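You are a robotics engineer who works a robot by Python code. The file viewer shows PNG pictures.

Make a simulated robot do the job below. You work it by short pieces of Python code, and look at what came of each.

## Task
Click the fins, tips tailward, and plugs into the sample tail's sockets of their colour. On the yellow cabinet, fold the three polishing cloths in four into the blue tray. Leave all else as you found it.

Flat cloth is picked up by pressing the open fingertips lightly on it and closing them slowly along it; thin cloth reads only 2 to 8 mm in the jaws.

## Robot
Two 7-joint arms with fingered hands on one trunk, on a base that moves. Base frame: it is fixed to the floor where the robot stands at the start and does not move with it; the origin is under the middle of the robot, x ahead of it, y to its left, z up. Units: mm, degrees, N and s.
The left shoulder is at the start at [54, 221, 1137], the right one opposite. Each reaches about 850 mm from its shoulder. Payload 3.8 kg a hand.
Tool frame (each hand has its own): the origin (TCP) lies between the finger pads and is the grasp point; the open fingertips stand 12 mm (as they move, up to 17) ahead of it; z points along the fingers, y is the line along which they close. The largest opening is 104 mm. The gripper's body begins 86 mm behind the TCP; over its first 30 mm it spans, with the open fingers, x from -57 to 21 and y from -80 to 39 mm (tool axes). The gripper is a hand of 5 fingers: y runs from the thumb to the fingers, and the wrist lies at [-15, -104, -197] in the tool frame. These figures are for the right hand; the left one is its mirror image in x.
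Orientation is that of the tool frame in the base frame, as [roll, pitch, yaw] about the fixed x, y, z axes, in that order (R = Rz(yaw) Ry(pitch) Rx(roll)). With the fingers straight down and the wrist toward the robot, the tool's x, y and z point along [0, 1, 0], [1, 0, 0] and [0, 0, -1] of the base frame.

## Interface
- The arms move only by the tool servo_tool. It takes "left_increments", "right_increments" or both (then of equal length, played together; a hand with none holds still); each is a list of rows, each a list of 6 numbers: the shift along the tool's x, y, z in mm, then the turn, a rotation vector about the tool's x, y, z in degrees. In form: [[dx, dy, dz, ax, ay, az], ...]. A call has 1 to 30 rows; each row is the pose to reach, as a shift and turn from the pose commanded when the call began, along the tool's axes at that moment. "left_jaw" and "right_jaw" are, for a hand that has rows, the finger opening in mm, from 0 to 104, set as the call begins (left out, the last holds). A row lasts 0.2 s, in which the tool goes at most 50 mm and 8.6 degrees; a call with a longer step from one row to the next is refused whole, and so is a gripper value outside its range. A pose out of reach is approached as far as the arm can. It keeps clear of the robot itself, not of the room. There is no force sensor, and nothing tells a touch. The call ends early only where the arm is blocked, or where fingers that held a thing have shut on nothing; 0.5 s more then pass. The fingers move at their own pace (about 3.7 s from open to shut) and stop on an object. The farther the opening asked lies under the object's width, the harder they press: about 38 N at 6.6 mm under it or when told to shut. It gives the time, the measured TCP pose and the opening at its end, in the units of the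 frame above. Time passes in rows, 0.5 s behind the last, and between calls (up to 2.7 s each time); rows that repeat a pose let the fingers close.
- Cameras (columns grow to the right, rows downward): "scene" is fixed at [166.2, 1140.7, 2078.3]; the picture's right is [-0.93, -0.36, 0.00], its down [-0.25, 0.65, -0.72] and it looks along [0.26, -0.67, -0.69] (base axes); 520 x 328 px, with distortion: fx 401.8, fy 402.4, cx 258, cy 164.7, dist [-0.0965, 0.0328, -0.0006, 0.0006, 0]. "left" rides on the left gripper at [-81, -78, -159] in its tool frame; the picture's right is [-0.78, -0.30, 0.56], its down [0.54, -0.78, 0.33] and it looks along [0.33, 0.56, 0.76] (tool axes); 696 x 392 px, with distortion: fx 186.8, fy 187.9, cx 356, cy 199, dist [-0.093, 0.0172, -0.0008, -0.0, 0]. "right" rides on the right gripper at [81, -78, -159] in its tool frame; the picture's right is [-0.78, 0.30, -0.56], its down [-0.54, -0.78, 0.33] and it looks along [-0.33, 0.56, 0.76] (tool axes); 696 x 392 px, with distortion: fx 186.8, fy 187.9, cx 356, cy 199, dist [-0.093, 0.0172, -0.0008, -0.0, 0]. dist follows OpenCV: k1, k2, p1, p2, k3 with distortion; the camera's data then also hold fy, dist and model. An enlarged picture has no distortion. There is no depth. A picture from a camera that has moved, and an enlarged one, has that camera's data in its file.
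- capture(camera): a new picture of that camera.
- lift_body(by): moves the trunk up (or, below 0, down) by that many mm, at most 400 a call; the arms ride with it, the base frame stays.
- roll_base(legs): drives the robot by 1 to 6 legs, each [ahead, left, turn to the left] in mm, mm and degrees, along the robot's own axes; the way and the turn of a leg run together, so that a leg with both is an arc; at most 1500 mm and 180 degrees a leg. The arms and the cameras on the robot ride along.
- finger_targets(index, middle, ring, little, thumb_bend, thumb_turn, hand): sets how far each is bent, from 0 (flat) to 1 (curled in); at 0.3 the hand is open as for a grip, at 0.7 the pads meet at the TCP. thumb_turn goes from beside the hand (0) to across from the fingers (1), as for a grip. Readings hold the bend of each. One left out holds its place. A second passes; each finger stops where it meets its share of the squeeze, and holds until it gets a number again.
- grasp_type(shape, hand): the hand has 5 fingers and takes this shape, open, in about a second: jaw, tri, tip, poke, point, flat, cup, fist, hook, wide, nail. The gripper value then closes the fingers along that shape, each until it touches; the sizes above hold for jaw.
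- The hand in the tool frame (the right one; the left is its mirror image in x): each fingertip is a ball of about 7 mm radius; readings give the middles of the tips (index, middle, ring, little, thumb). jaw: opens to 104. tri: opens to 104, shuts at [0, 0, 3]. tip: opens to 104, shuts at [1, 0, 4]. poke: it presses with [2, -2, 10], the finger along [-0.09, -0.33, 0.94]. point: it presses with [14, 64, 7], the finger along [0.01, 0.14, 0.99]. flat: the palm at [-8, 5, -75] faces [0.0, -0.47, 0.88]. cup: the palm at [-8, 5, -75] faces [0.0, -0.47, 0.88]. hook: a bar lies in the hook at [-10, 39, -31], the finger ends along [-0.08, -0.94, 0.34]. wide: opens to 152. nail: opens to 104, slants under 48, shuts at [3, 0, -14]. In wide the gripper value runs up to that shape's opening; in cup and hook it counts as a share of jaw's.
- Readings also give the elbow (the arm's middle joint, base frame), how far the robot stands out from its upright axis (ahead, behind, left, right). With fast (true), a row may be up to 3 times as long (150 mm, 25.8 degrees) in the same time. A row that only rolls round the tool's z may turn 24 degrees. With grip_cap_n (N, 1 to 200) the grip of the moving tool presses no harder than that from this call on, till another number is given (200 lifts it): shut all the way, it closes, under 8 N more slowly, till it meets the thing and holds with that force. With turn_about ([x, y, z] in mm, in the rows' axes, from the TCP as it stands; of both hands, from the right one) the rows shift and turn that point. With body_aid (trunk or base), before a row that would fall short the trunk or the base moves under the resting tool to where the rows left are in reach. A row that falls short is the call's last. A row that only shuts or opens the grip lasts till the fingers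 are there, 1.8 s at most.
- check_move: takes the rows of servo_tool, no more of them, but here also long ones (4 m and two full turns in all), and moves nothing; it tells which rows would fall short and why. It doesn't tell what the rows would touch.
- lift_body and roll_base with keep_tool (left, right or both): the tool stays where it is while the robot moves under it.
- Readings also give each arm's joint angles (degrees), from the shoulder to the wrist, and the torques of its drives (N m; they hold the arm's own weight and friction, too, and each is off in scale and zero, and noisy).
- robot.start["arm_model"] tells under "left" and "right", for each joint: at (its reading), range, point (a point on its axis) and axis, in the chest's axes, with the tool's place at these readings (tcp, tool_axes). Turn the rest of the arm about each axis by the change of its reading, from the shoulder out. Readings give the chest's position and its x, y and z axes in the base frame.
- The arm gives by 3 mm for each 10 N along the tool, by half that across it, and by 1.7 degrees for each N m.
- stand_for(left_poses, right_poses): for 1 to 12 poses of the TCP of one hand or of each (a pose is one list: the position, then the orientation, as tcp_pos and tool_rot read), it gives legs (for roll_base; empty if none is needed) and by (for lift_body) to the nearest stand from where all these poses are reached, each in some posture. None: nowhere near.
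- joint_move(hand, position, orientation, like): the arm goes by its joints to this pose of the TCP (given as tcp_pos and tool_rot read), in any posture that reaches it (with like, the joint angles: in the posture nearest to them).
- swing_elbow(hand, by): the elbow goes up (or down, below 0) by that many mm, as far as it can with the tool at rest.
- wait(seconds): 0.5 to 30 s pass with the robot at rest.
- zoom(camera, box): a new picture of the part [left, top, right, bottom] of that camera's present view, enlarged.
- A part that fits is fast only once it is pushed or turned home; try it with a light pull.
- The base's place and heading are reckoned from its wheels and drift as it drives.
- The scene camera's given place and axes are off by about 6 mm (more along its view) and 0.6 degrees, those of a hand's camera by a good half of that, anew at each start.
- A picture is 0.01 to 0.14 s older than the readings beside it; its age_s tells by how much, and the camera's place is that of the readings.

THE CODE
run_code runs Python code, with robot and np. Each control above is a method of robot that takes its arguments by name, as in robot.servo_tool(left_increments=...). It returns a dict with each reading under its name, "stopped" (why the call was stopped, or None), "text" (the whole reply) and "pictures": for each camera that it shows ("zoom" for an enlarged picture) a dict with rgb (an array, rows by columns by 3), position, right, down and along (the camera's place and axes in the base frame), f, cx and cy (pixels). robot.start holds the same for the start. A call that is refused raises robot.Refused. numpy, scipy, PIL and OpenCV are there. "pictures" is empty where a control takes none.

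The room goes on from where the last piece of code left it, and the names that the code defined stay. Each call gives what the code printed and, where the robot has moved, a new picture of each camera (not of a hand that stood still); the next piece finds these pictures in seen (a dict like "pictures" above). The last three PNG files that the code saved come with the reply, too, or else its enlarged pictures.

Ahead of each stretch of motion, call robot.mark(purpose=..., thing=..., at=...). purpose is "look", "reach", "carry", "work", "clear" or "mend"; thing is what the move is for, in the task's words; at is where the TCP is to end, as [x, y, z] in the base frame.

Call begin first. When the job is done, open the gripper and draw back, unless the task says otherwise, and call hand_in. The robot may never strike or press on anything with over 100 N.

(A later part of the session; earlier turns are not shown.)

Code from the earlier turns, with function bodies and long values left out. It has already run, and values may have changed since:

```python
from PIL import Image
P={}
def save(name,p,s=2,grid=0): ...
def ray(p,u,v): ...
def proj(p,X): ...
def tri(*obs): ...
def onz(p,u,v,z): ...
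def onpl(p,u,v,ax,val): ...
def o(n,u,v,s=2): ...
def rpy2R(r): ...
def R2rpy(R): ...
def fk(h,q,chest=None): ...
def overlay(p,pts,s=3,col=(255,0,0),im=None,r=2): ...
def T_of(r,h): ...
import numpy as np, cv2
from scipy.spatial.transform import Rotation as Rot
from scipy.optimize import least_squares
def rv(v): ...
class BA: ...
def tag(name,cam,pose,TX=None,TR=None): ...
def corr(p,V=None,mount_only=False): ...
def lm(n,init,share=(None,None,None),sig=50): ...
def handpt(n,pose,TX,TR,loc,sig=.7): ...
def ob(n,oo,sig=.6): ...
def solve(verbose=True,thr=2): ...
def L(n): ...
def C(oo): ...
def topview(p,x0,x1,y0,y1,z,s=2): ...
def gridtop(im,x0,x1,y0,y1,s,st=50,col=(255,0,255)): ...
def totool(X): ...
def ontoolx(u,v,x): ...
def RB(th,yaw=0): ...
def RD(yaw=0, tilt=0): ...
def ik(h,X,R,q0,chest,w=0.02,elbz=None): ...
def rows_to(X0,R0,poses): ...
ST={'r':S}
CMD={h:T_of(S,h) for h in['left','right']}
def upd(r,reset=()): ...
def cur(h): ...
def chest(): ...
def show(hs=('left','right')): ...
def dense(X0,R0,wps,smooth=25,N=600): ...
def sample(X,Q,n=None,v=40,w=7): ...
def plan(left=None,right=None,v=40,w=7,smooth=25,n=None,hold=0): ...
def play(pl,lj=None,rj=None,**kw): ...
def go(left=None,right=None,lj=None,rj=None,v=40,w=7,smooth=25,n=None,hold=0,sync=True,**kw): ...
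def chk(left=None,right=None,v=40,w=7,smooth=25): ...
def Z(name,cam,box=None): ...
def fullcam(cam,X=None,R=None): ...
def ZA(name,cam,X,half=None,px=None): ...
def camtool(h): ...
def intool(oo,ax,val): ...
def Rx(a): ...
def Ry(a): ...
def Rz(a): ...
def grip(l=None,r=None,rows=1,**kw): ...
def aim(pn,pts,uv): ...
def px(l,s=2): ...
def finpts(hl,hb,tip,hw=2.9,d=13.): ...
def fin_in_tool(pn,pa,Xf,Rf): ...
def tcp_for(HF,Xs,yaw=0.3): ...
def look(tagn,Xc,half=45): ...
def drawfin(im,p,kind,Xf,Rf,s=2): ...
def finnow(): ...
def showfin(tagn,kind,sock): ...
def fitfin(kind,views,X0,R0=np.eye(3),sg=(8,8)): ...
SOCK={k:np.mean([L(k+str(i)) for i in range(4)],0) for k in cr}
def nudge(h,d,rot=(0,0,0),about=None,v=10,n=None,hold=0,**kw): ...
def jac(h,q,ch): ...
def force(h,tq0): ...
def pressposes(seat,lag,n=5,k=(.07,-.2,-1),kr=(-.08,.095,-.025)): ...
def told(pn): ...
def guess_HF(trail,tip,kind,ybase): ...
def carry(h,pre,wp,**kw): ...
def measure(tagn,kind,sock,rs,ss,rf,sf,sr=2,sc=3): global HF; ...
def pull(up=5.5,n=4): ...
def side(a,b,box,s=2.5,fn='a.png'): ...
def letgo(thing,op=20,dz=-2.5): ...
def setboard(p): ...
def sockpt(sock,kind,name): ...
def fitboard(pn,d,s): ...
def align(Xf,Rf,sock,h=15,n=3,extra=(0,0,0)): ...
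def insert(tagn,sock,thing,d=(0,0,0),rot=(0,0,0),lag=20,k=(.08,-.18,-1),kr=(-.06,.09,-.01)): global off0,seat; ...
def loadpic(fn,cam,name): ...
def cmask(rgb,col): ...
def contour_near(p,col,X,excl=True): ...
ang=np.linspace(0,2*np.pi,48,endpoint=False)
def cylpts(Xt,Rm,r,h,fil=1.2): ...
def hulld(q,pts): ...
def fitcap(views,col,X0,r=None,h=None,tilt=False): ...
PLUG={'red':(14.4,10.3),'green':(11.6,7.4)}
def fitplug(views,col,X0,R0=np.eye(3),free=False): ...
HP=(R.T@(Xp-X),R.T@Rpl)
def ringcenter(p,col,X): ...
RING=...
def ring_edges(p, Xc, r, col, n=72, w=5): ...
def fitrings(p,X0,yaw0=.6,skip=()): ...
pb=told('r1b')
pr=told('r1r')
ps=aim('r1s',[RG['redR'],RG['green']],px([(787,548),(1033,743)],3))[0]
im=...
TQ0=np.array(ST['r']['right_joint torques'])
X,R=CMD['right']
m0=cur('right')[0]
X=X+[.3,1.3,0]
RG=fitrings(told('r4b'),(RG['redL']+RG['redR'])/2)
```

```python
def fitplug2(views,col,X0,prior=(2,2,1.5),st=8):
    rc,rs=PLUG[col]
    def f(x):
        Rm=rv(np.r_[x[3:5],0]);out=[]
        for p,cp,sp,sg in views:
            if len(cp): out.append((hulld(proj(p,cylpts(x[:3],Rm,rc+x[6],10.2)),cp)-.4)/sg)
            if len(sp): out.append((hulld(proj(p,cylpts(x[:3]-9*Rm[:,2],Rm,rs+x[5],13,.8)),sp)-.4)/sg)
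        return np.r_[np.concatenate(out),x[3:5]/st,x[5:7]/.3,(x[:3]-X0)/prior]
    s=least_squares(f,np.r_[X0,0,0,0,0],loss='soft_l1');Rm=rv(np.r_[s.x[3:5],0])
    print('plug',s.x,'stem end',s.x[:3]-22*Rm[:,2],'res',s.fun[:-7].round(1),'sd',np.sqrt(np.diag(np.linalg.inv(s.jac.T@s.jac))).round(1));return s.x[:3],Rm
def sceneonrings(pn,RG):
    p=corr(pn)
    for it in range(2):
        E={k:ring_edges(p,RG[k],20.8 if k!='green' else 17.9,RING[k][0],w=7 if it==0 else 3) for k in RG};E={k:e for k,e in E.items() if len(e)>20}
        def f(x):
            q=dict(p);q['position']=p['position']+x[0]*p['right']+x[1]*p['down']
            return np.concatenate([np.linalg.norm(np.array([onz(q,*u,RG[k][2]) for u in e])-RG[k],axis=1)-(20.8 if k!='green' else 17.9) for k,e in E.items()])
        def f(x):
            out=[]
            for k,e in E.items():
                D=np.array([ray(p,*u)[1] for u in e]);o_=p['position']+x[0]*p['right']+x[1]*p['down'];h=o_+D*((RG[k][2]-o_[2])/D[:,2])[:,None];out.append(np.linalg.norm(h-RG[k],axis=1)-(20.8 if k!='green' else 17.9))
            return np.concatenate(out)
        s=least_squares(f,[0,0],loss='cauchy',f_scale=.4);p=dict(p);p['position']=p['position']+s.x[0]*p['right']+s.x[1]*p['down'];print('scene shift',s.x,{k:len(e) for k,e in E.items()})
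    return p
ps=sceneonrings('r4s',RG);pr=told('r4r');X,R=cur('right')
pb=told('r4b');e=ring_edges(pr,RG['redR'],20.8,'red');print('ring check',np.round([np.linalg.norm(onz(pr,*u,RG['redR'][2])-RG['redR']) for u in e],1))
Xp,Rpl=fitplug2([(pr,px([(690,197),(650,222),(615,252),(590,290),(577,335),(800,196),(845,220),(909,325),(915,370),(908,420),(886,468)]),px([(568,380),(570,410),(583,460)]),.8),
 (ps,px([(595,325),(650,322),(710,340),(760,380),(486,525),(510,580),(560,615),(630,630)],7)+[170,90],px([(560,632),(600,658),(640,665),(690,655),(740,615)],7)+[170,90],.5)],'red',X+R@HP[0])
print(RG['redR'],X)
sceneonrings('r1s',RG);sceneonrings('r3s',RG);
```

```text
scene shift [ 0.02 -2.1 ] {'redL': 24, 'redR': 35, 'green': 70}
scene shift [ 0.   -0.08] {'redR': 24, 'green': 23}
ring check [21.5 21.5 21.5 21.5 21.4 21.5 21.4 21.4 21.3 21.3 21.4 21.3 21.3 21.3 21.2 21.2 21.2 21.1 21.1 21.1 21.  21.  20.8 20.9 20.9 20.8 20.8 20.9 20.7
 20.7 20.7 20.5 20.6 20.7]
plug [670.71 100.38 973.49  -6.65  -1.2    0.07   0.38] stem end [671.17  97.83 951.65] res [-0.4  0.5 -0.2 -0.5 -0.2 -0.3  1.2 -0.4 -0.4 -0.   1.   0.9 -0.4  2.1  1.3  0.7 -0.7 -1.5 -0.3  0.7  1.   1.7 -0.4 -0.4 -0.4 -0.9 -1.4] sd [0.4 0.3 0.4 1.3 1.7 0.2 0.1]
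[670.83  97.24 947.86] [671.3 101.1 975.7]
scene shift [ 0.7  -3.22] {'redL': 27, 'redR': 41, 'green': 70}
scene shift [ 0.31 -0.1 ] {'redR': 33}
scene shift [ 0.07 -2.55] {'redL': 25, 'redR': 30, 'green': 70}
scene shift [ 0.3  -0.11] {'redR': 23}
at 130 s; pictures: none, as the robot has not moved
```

```python
robot.mark(purpose='work',thing='red plug',at=[671,99,960])
X,R=CMD['right'];m0=cur('right')[0];piv=X+[0,-3,-24];Q=Rx(4);X=piv+Q@(X-piv)+[-.6,.2,0];R=Q@R
play({'right':[(X+[0,0,z],R) for z in(0,-2,-5,-8)]});print(cur('right')[0]-m0,force('right',TQ0))
look('r5',RG['redR']+[0,0,12],30);save('a',P['r5r'],2);Image.fromarray(cv2.resize(P['r5s']['rgb'][90:230,170:350],None,fx=6,fy=6,interpolation=cv2.INTER_CUBIC)).save('b.png')
```

```text
[-0.1 -0.6 -6.6] [ 0.   -0.16  0.02 -0.04 -0.09 -0.09]
at 131 s; pictures: scene, right, a.png, b.png
```

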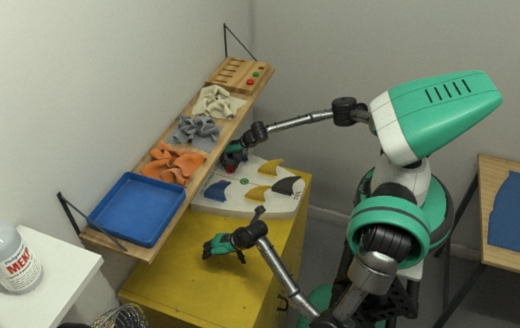

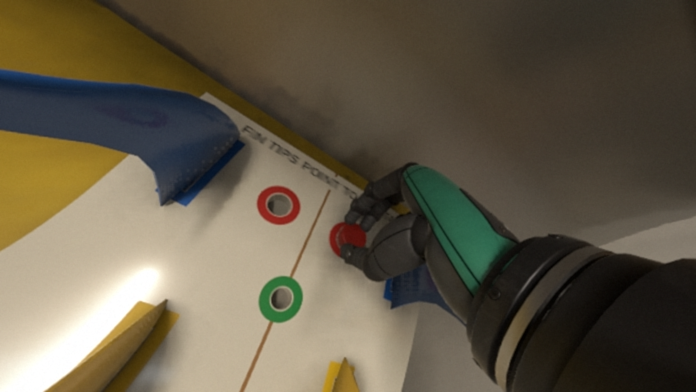

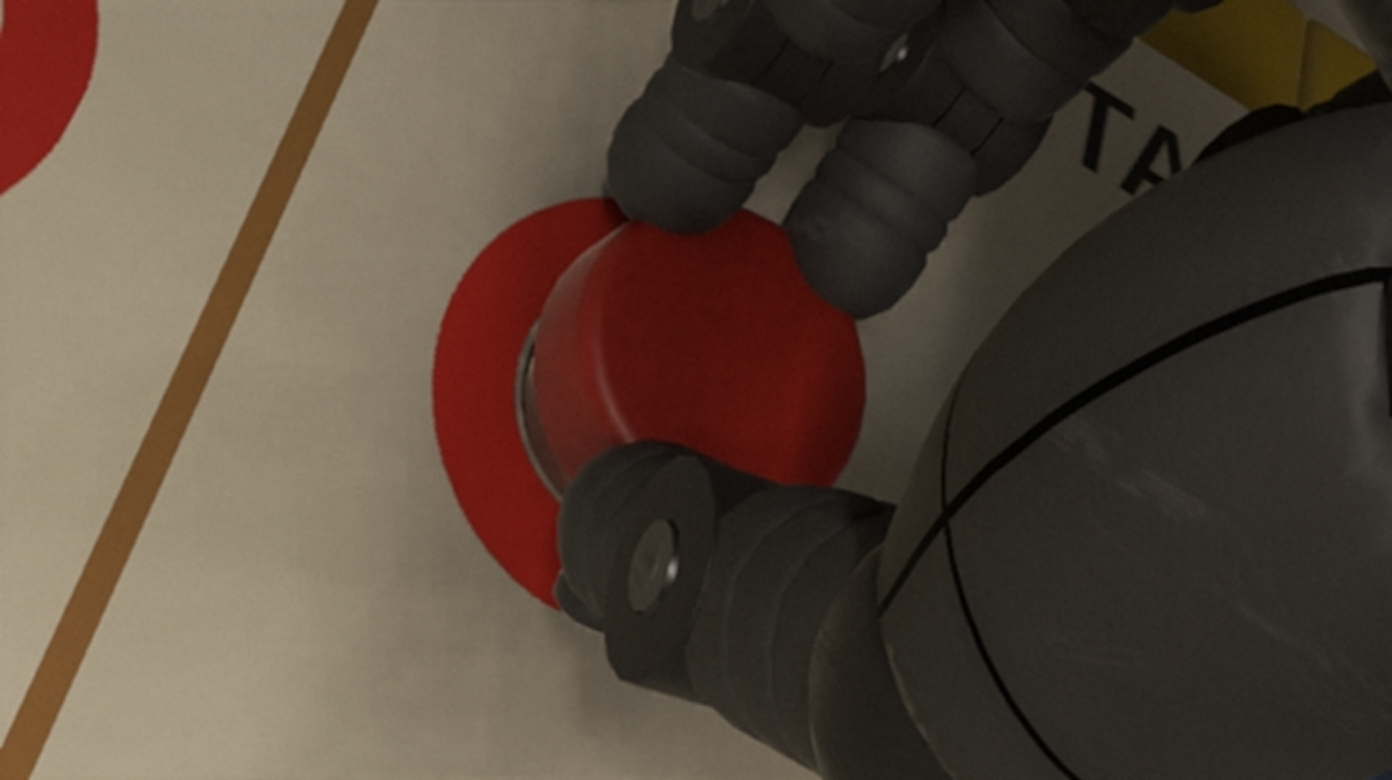

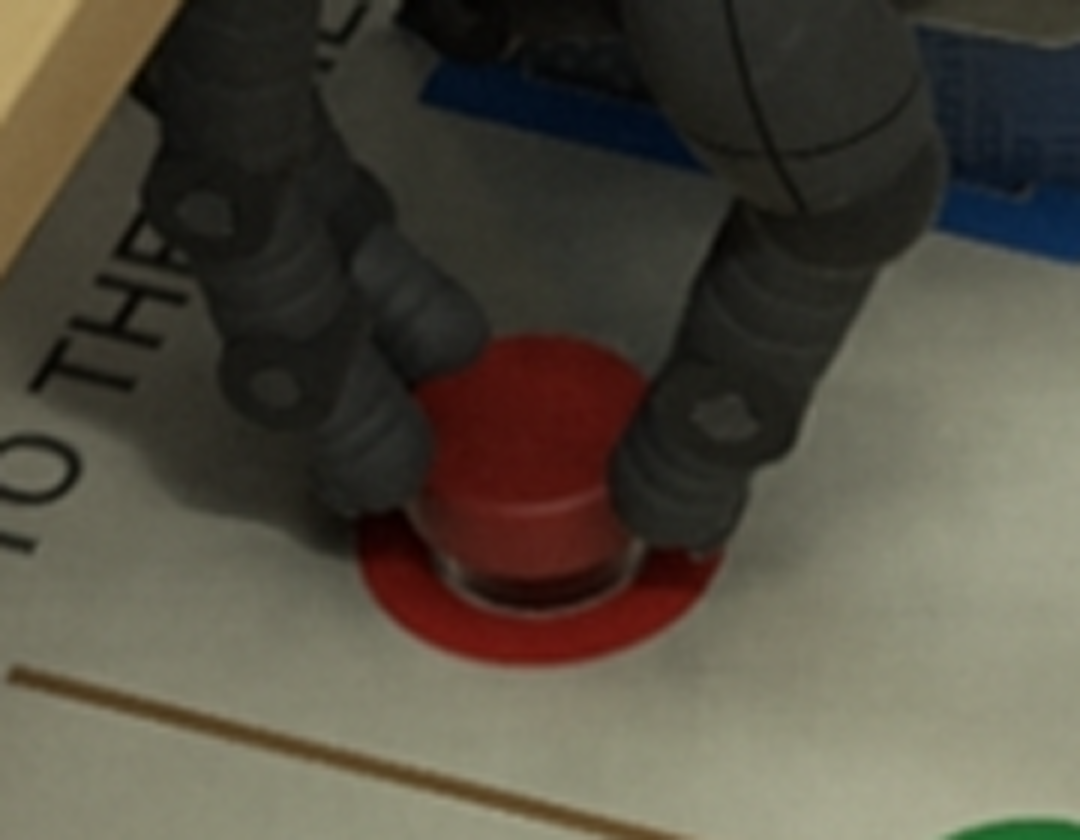

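```python
X,R=CMD['right'];m0=cur('right')[0]
play({'right':[(X+[0,0,z],R) for z in(-4,-8)]});print(cur('right')[0]-m0,force('right',TQ0))
seat=(CMD['right'][0]+[0,0,-1],R);off0=CMD['right'][0]-cur('right')[0];m1=cur('right')
play({'right':pressposes(seat,21,5,(-.05,-.27,-1),(-.03,.03,0))});print('press:',cur('right')[0]-m1[0],Rot.from_matrix(cur('right')[1]@m1[1].T).as_rotvec(degrees=True),force('right',TQ0),ST['r']['right_fingertips'])
look('r6',RG['redR']+[0,0,8],30);save('a',P['r6r'],2);Image.fromarray(cv2.resize(P['r6s']['rgb'][90:230,170:350],None,fx=6,fy=6,interpolation=cv2.INTER_CUBIC)).save('b.png')
```

```text
[-0.7  0.  -7.6] [-1.77  0.03  3.69 -0.05 -0.17 -0.14]
press: [-0.6 -1.5 -2.2] [ 0.1  -0.3   0.28] [-9.01 -0.4  38.83 -0.24  0.55 -0.39] [[13.0, 10.4, 2.4], [-10.1, 16.8, 3.4], [-25.4, -4.0, -65.0], [-36.7, -5.0, -71.4], [-0.4, -18.2, 2.3]]
at 134 s; pictures: scene, right, left, a.png, b.png
```

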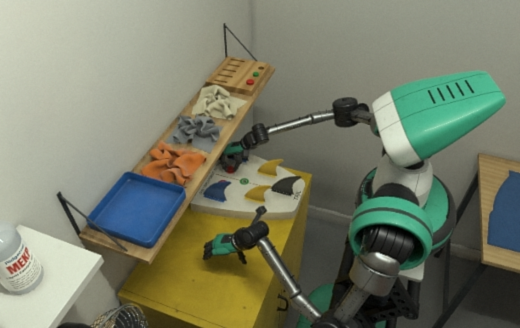

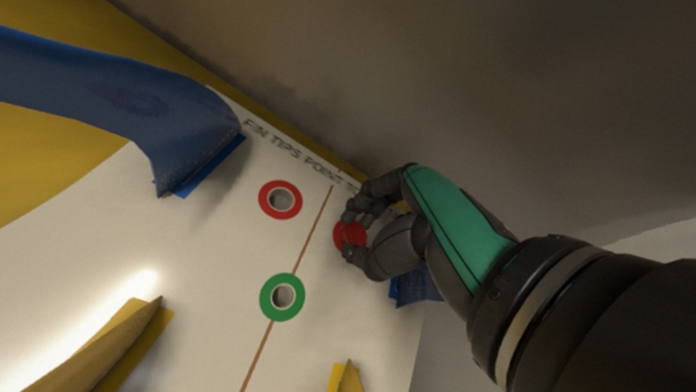

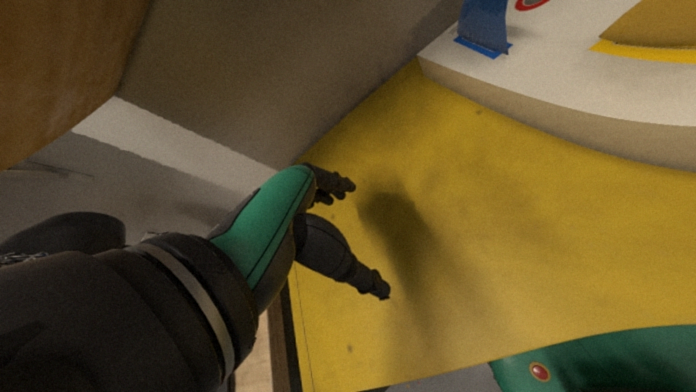

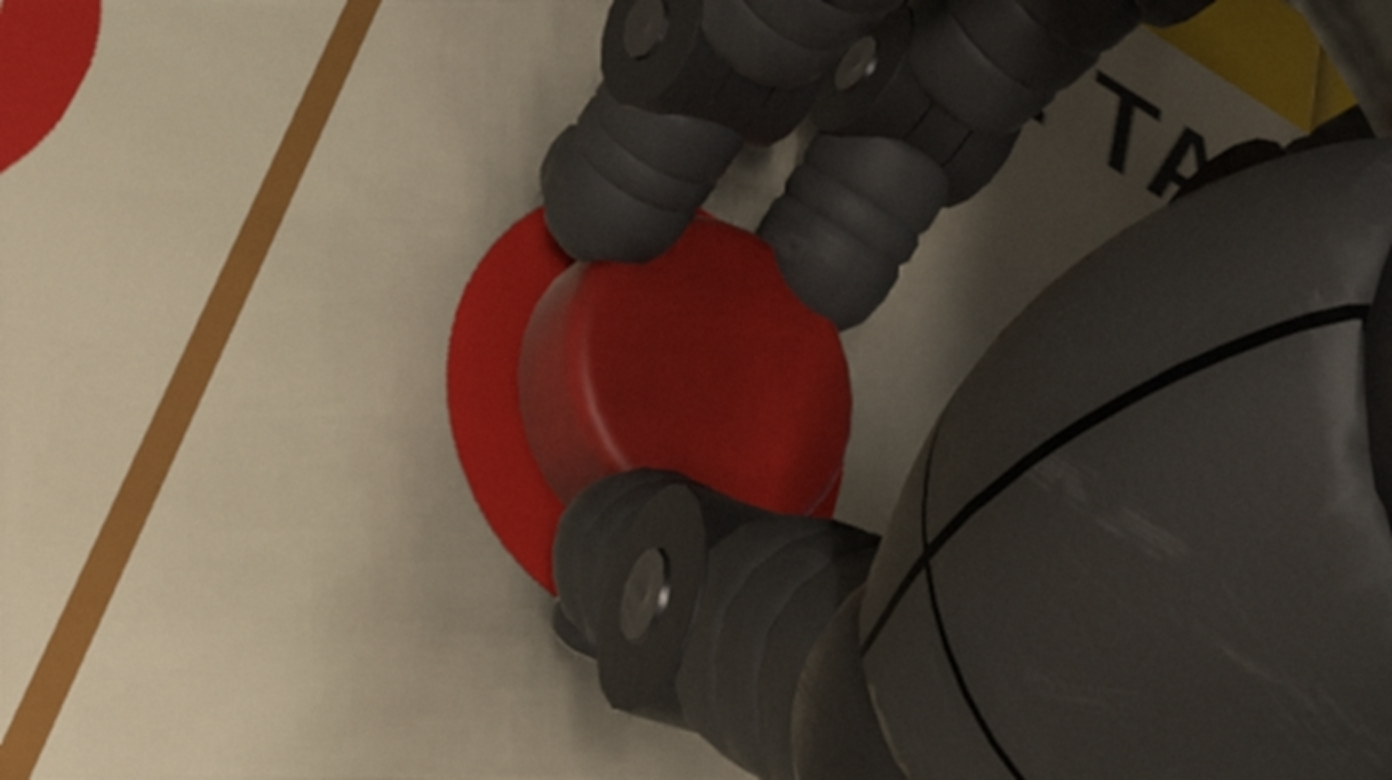

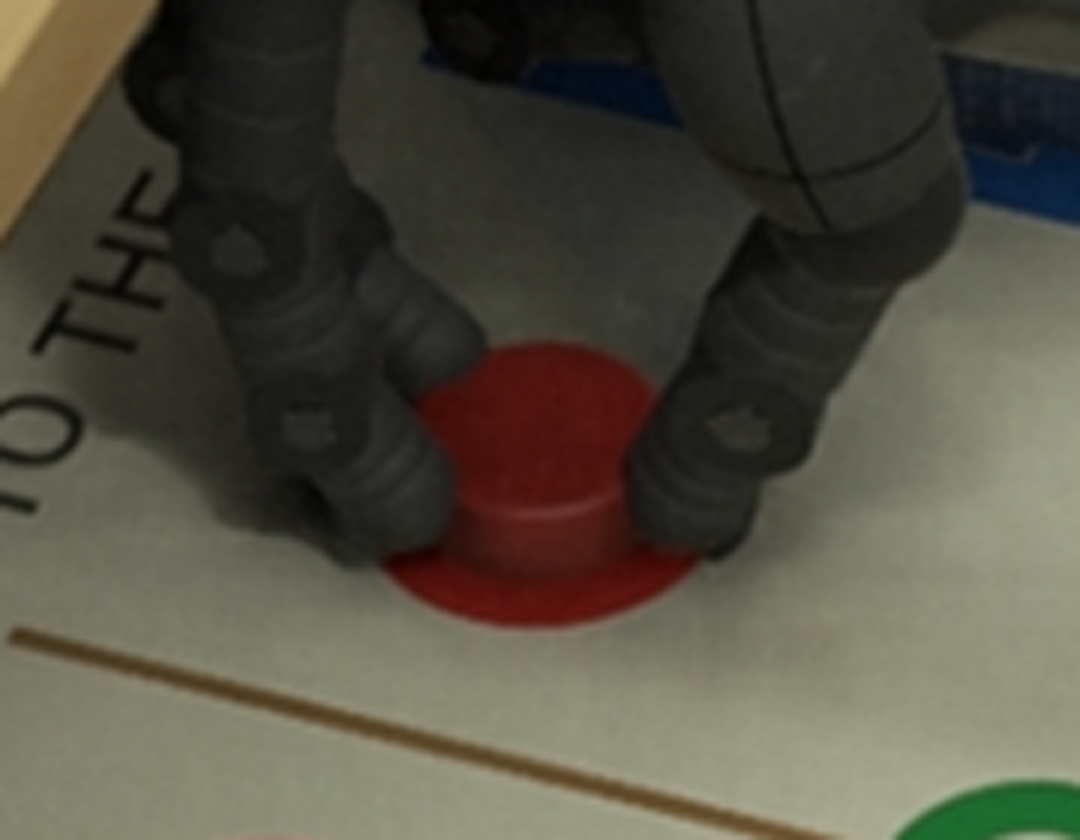

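```python
X,R=cur('right');go(right=[(seat[0]+[-.5,-.5,4.5],seat[1])],n=4,sync=False)
print('moved',cur('right')[0]-X,'lag',CMD['right'][0]-cur('right')[0]-off0,'F',force('right',TQ0),ST['r']['right_fingertips'])
look('r7',RG['redR']+[0,0,8],30);side('r6r','r7r',[200,70,480,340]);Image.fromarray(cv2.resize(P['r7s']['rgb'][90:230,170:350],None,fx=6,fy=6,interpolation=cv2.INTER_CUBIC)).save('b.png')
```

```text
moved [-0.4  0.8  4.7] lag [0.5 0.2 1. ] F [-1.42  0.76  0.77 -0.06 -0.27 -0.16] [[9.4, 12.4, 4.1], [-8.8, 18.3, 3.7], [-25.4, -4.0, -65.0], [-36.7, -5.0, -71.4], [-3.7, -17.8, 1.9]]
at 135 s; pictures: scene, right, left, a.png, b.png
```

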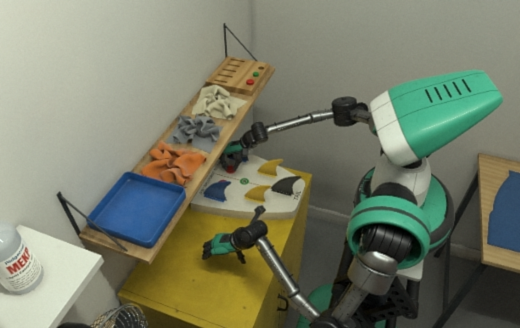

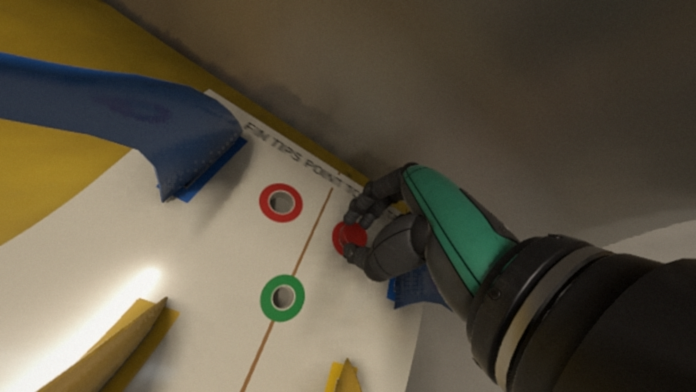

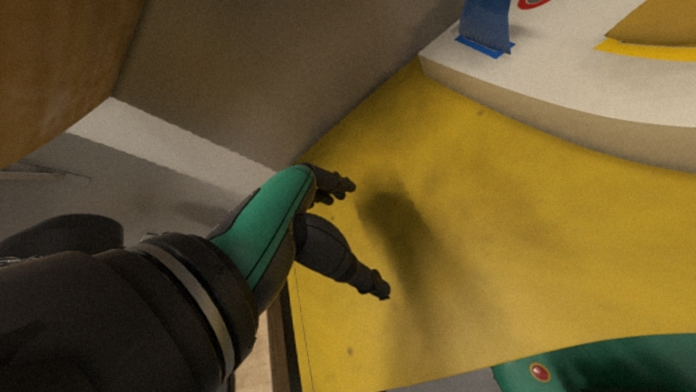

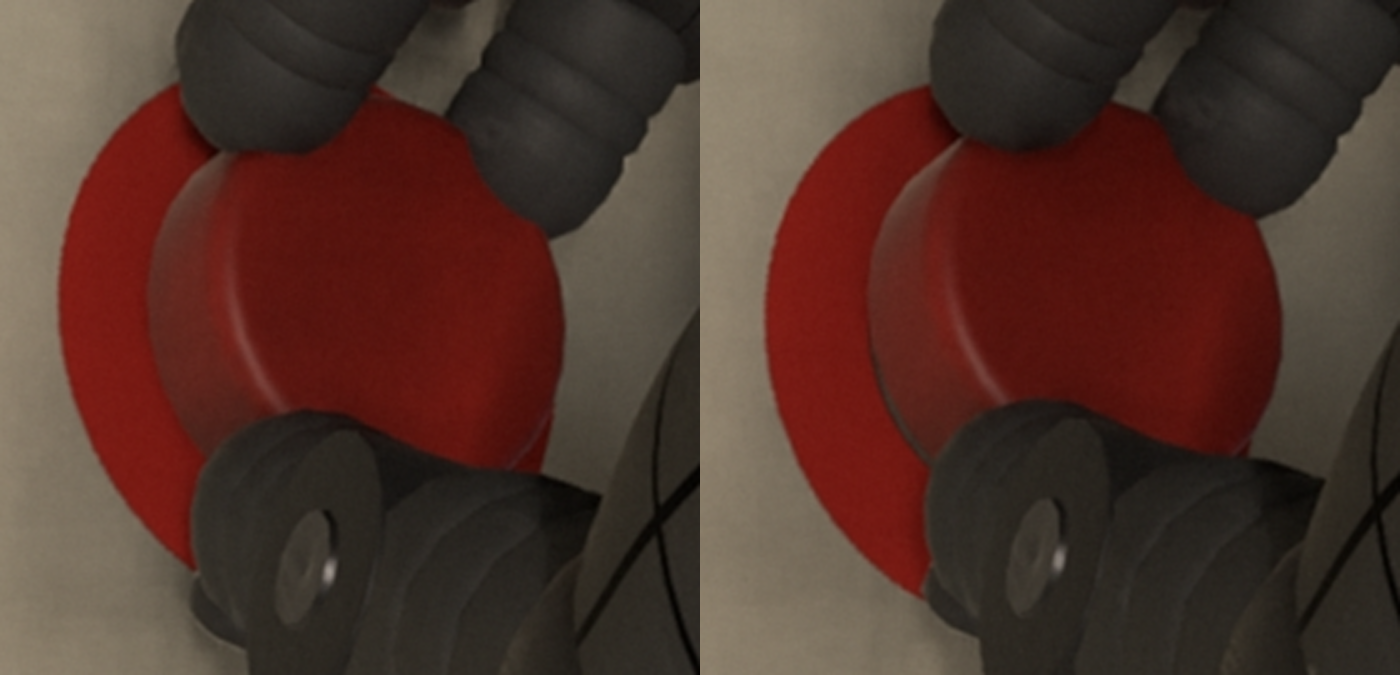

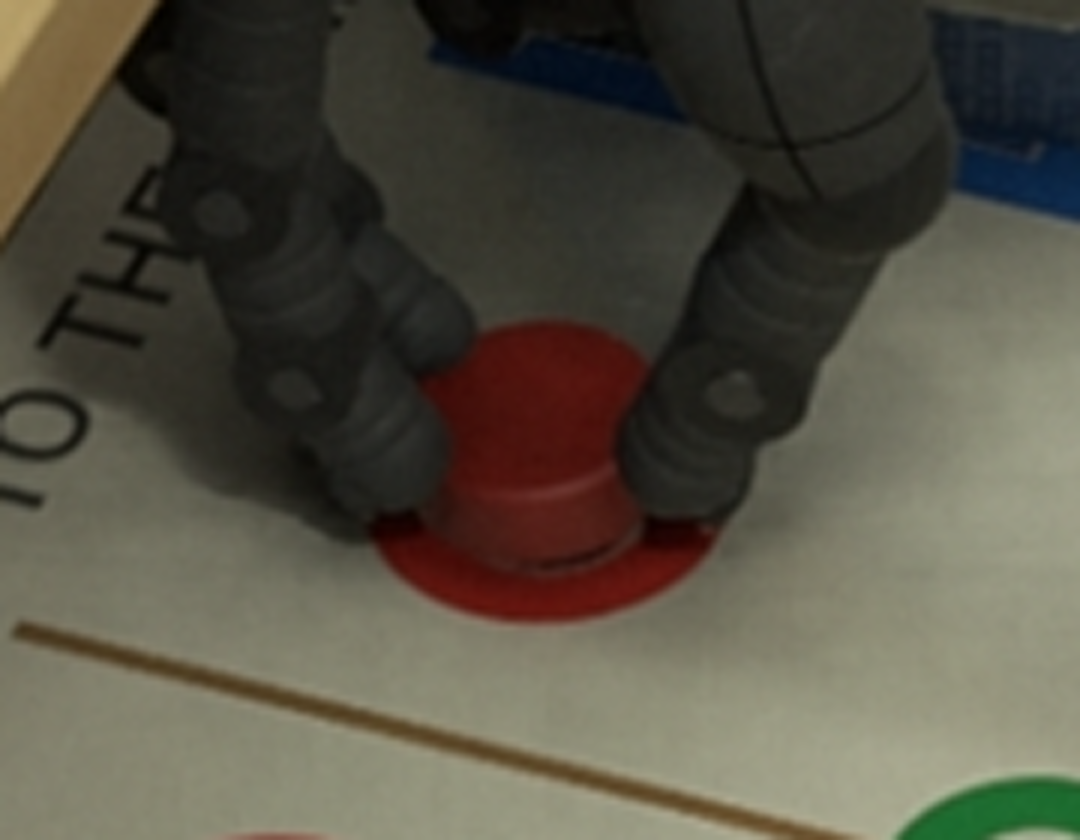

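```python
X,R=CMD['right'];m=cur('right')[0];print(m)
R2=RD(0,2.5)
play({'right':[(X+[0,0,-2],R)]*3},rj=30)
Xc=X+[0.3,-.8,0]
play({'right':[(X+[0,0,6],R),(Xc+[0,0,12],Rx(2)@R2),(Xc+[0,0,14],R2)]})
grip(r=3);print(ST['r']['right_opening'],ST['r']['right_fingertips'],cur('right')[0])
TQ0=np.array(ST['r']['right_joint torques'])
look('r8',RG['redR']+[0,0,12],30);save('a',P['r8r'],2);Image.fromarray(cv2.resize(P['r8s']['rgb'][90:230,170:350],None,fx=6,fy=6,interpolation=cv2.INTER_CUBIC)).save('b.png')
Z('r8b','right',[235,170,385,330]);RG=fitrings(told('r8b'),(RG['redL']+RG['redR'])/2);print(RG)
```

```text
[669.5  99.8 964. ]
3.2 [[8.7, 7.9, 3.6], [-8.5, 7.9, 3.8], [-25.4, -6.4, -54.8], [-35.5, -7.9, -62.4], [0.4, -8.2, 2.8]] [670.9  99.1 978.2]
rings [670.36 136.06 947.98   0.7   -1.07   0.38  20.72  18.02] {'redL': 72, 'redR': 47, 'green': 70} 0.38
{'redL': array([670.09, 176.21, 948.47]), 'redR': array([670.63,  95.92, 947.49]), 'green': array([595.77, 135.58, 946.59])}
at 139 s; pictures: scene, right, a.png, b.png
```

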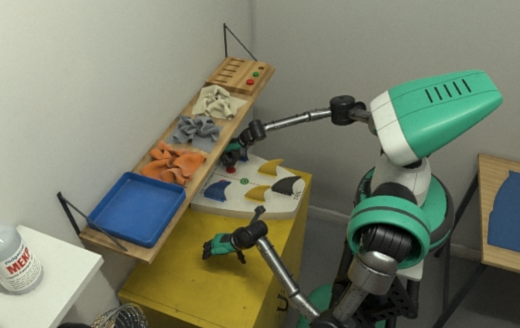

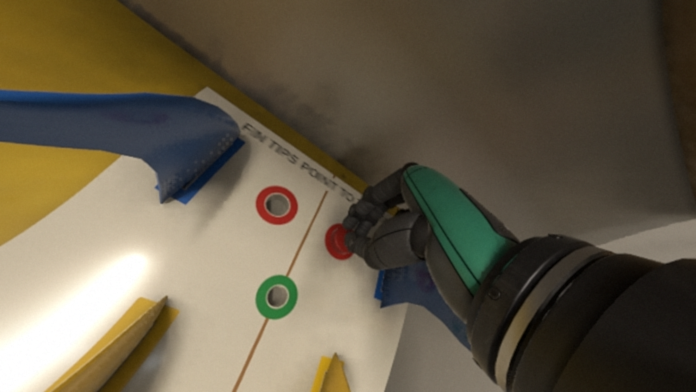

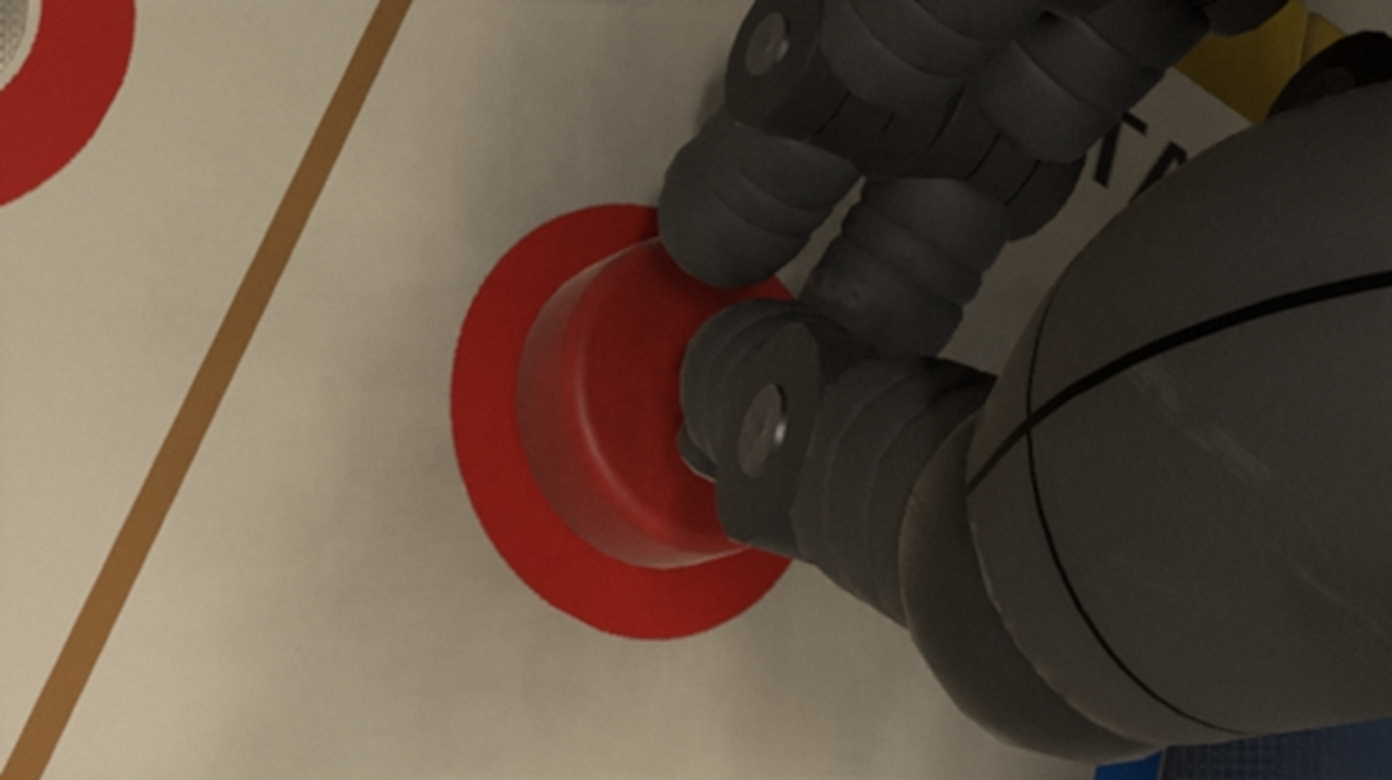

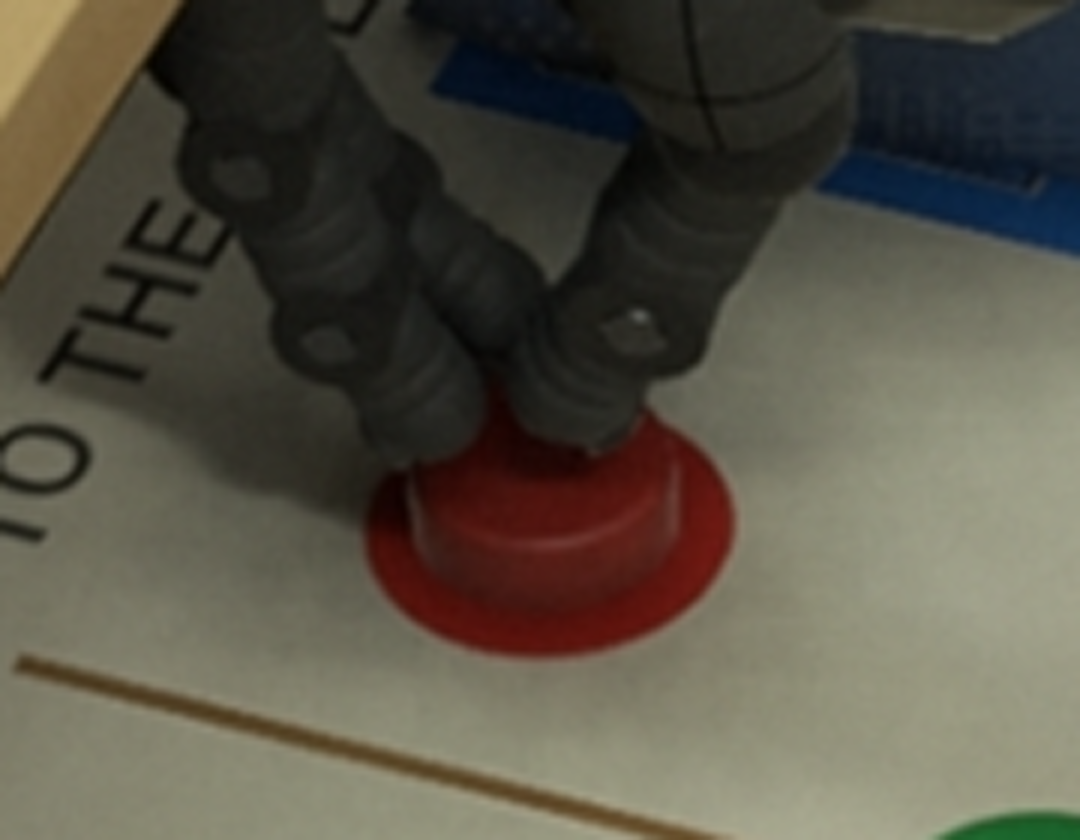

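```python
X,R=CMD['right'];m=cur('right')[0];d=np.array([RG['redR'][0]-1.5-m[0],RG['redR'][1]+.3-m[1],969-m[2]])
seat=(X+d,R)
play({'right':[(X+d*[1,1,.5],R),seat]+pressposes(seat,22,5,(-.08,-.2,-1),(-.03,.03,0))});print(cur('right')[0],force('right',TQ0),ST['r']['right_fingertips'])
look('r9',RG['redR']+[0,0,12],30);save('a',P['r9r'],2)
```

```text
[667.5  95.7 969.3] [-5.57 -1.66 38.7   0.06  1.08 -0.06] [[8.7, 7.9, 3.6], [-8.5, 7.9, 3.8], [-25.4, -6.4, -54.8], [-36.9, -8.2, -62.5], [0.4, -8.2, 2.8]]
at 141 s; pictures: scene, right, left, a.png
```

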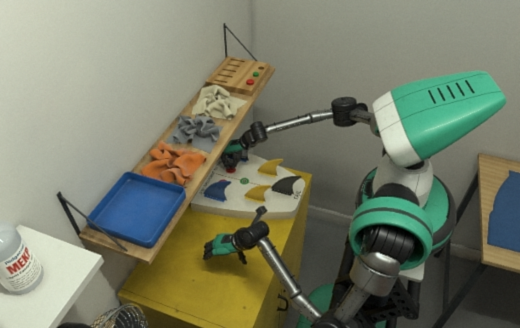

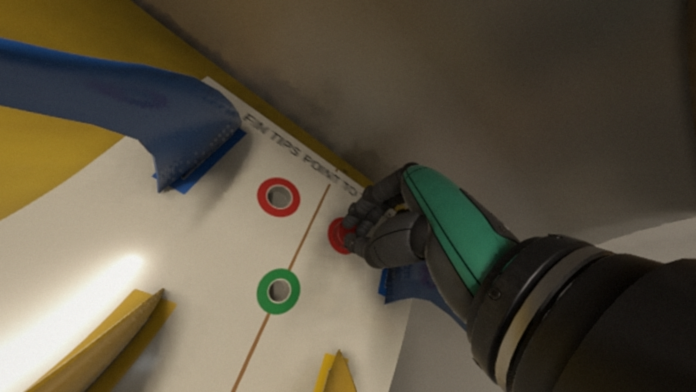

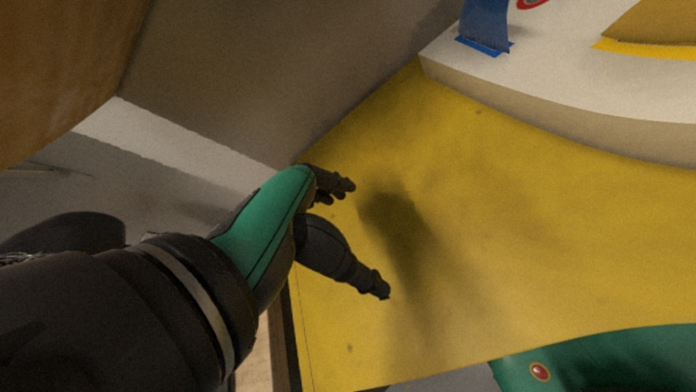

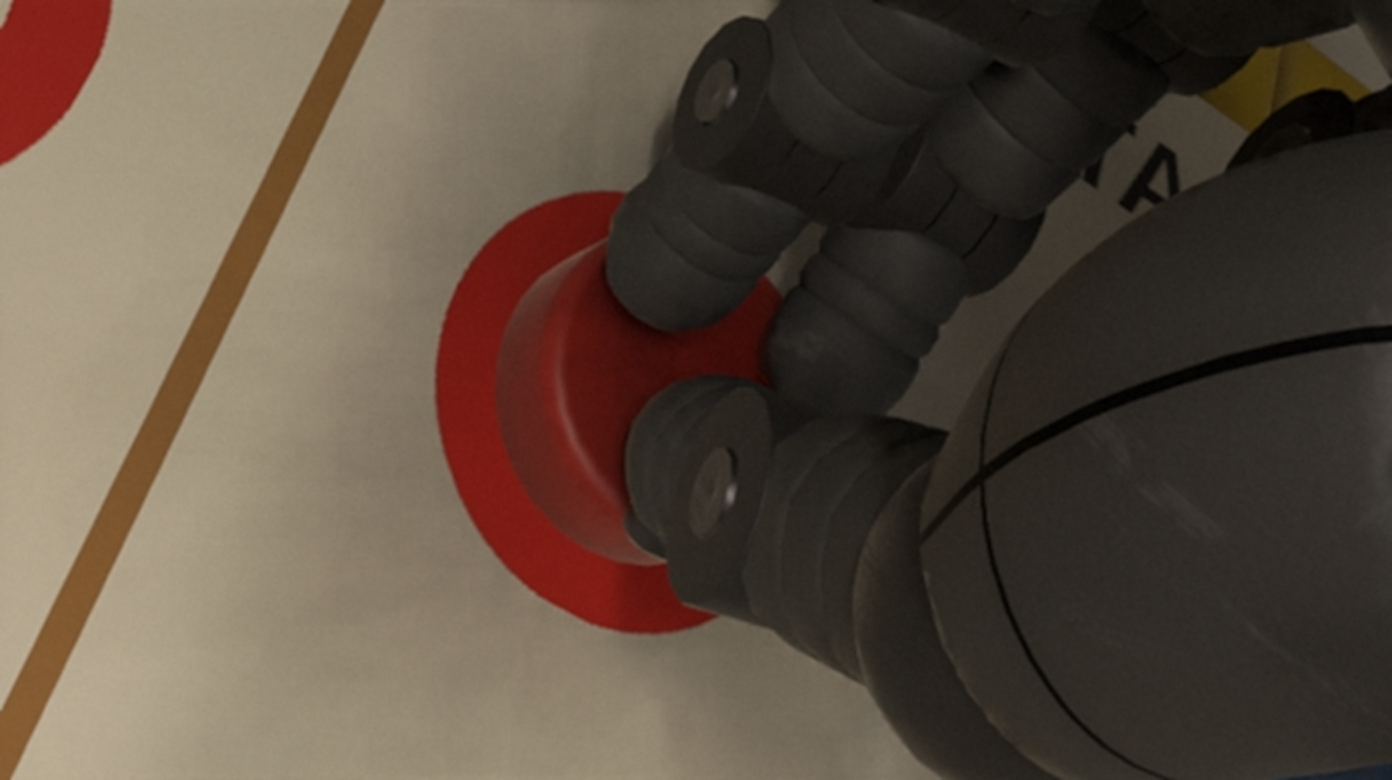

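```python
def pulltest(tagn,sock,op):
    X,R=seat
    play({'right':[(CMD['right'][0]*(1-f)+f*(X+[0,0,5]),R) for f in(.35,.75,1)]})
    play({'right':[(X+[.5,0,z],R) for z in(5,5,4,2,-2,-6,-8)]},rj=op);print('at rim',cur('right')[0],force('right',TQ0))
    grip(r=0);m=cur('right')[0];tq=np.array(ST['r']['right_joint torques']);print(ST['r']['right_opening'])
    look(tagn+'a',RG[sock]+[0,0,8],30)
    nudge('right',[0,.6,5],n=2);print('moved',cur('right')[0]-m,'F',force('right',tq))
    look(tagn+'b',RG[sock]+[0,0,8],30);side(tagn+'ar',tagn+'br',[200,70,480,340])
pulltest('r10','redR',34)
```

```text
at rim [669.2  96.3 960.5] [ 0.85  0.18  1.15 -0.01  0.13 -0.  ]
18.9
moved [-0.5 -2.7  1.9] F [-1.75 -1.04 -5.46  0.16 -0.39 -0.07]
at 147 s; pictures: scene, right, left, a.png
```

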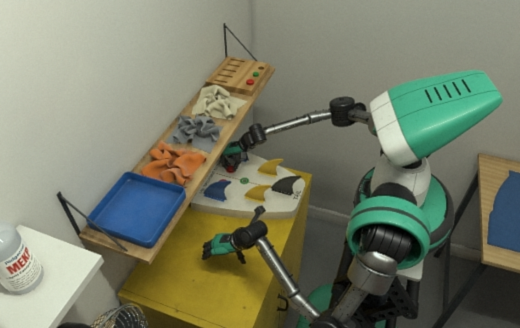

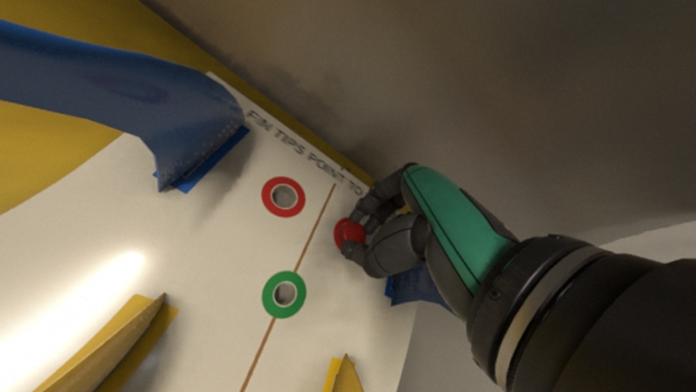

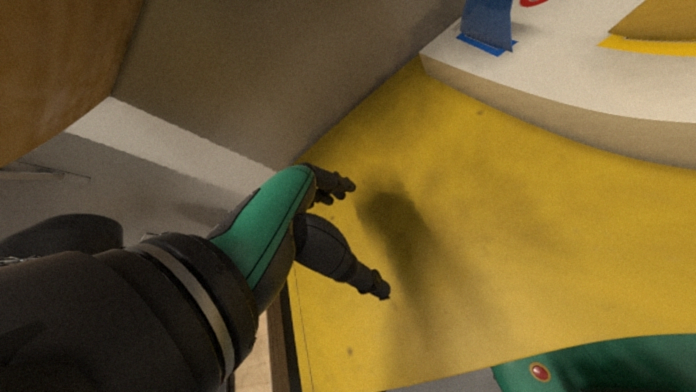

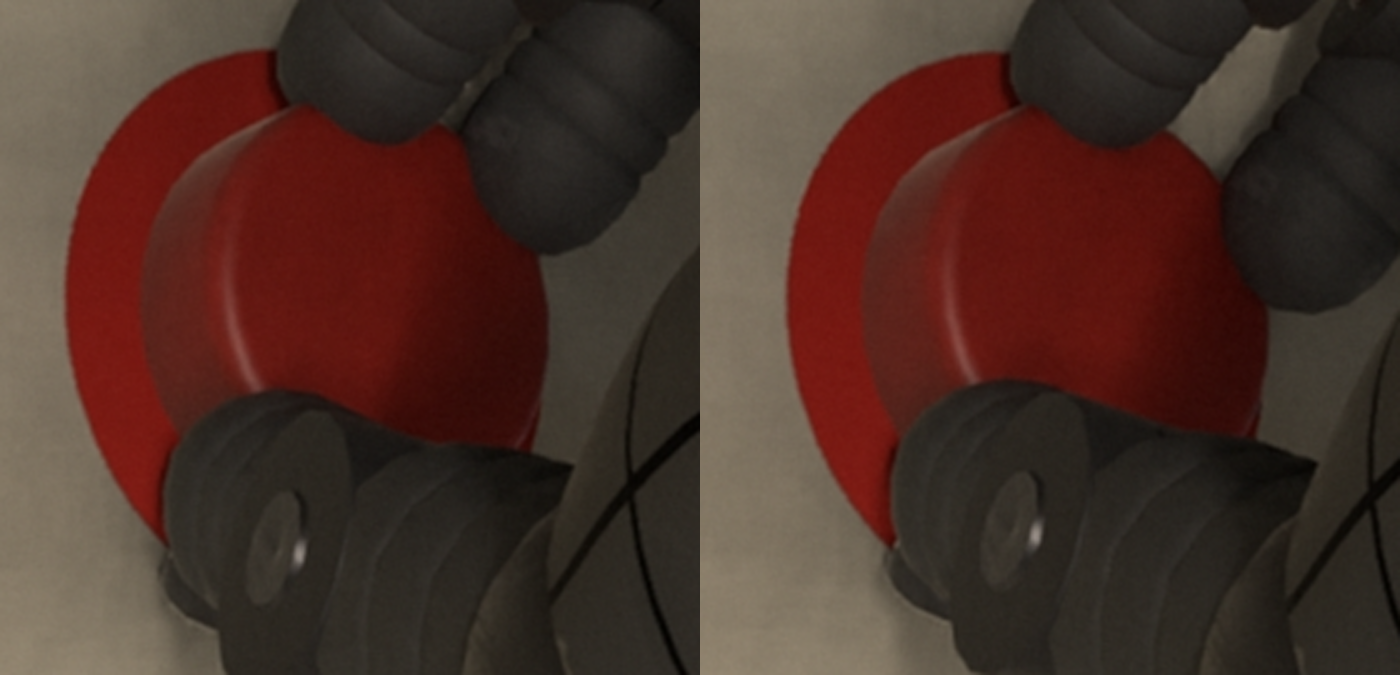

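```python
robot.mark(purpose='clear',thing='red plug',at=[625,108,1005])
X,R=CMD['right'];play({'right':[(X+[0,0,-3],R)]*3},rj=34)
robot.mark(purpose='reach',thing='green plug',at=[645,-132,1272])
Rp=RD(0,3)
go(right=[([668,99,985],Rp),([625,108,1007],Rp),([550,110,1070],Rp),([520,40,1200],Rp),([545,-70,1310],Rp),([620,-128,1325],Rp),([644,-132,1298],Rp)],smooth=15)
show(['right'])
look('s1',[644,-131,1275],50);save('a',P['s1r'],2);save('b',P['s1s'],3)
```

```text
t 151.9 stopped None base [49.5, 291.1, -0.1] chest [25.8, 291.8, 1296.3] [0.9997, 0.0008, -0.0228]
right [645.2, -132.7, 1297.6] [177.1, 0.0, 90.3] open 34.0 tri q [93.1, 55.7, -56.0, 67.2, 70.9, -83.2, 6.2] elb [249.9, -157.0, 1317.9] 
   cmd-meas [-1.2  0.7  0.4] [ 0.  -0.1 -0.3] tq [18.19, 0.45, 6.58, 2.38, 0.02, 0.81, 0.08]
at 152 s; pictures: scene, right, a.png, b.png
```

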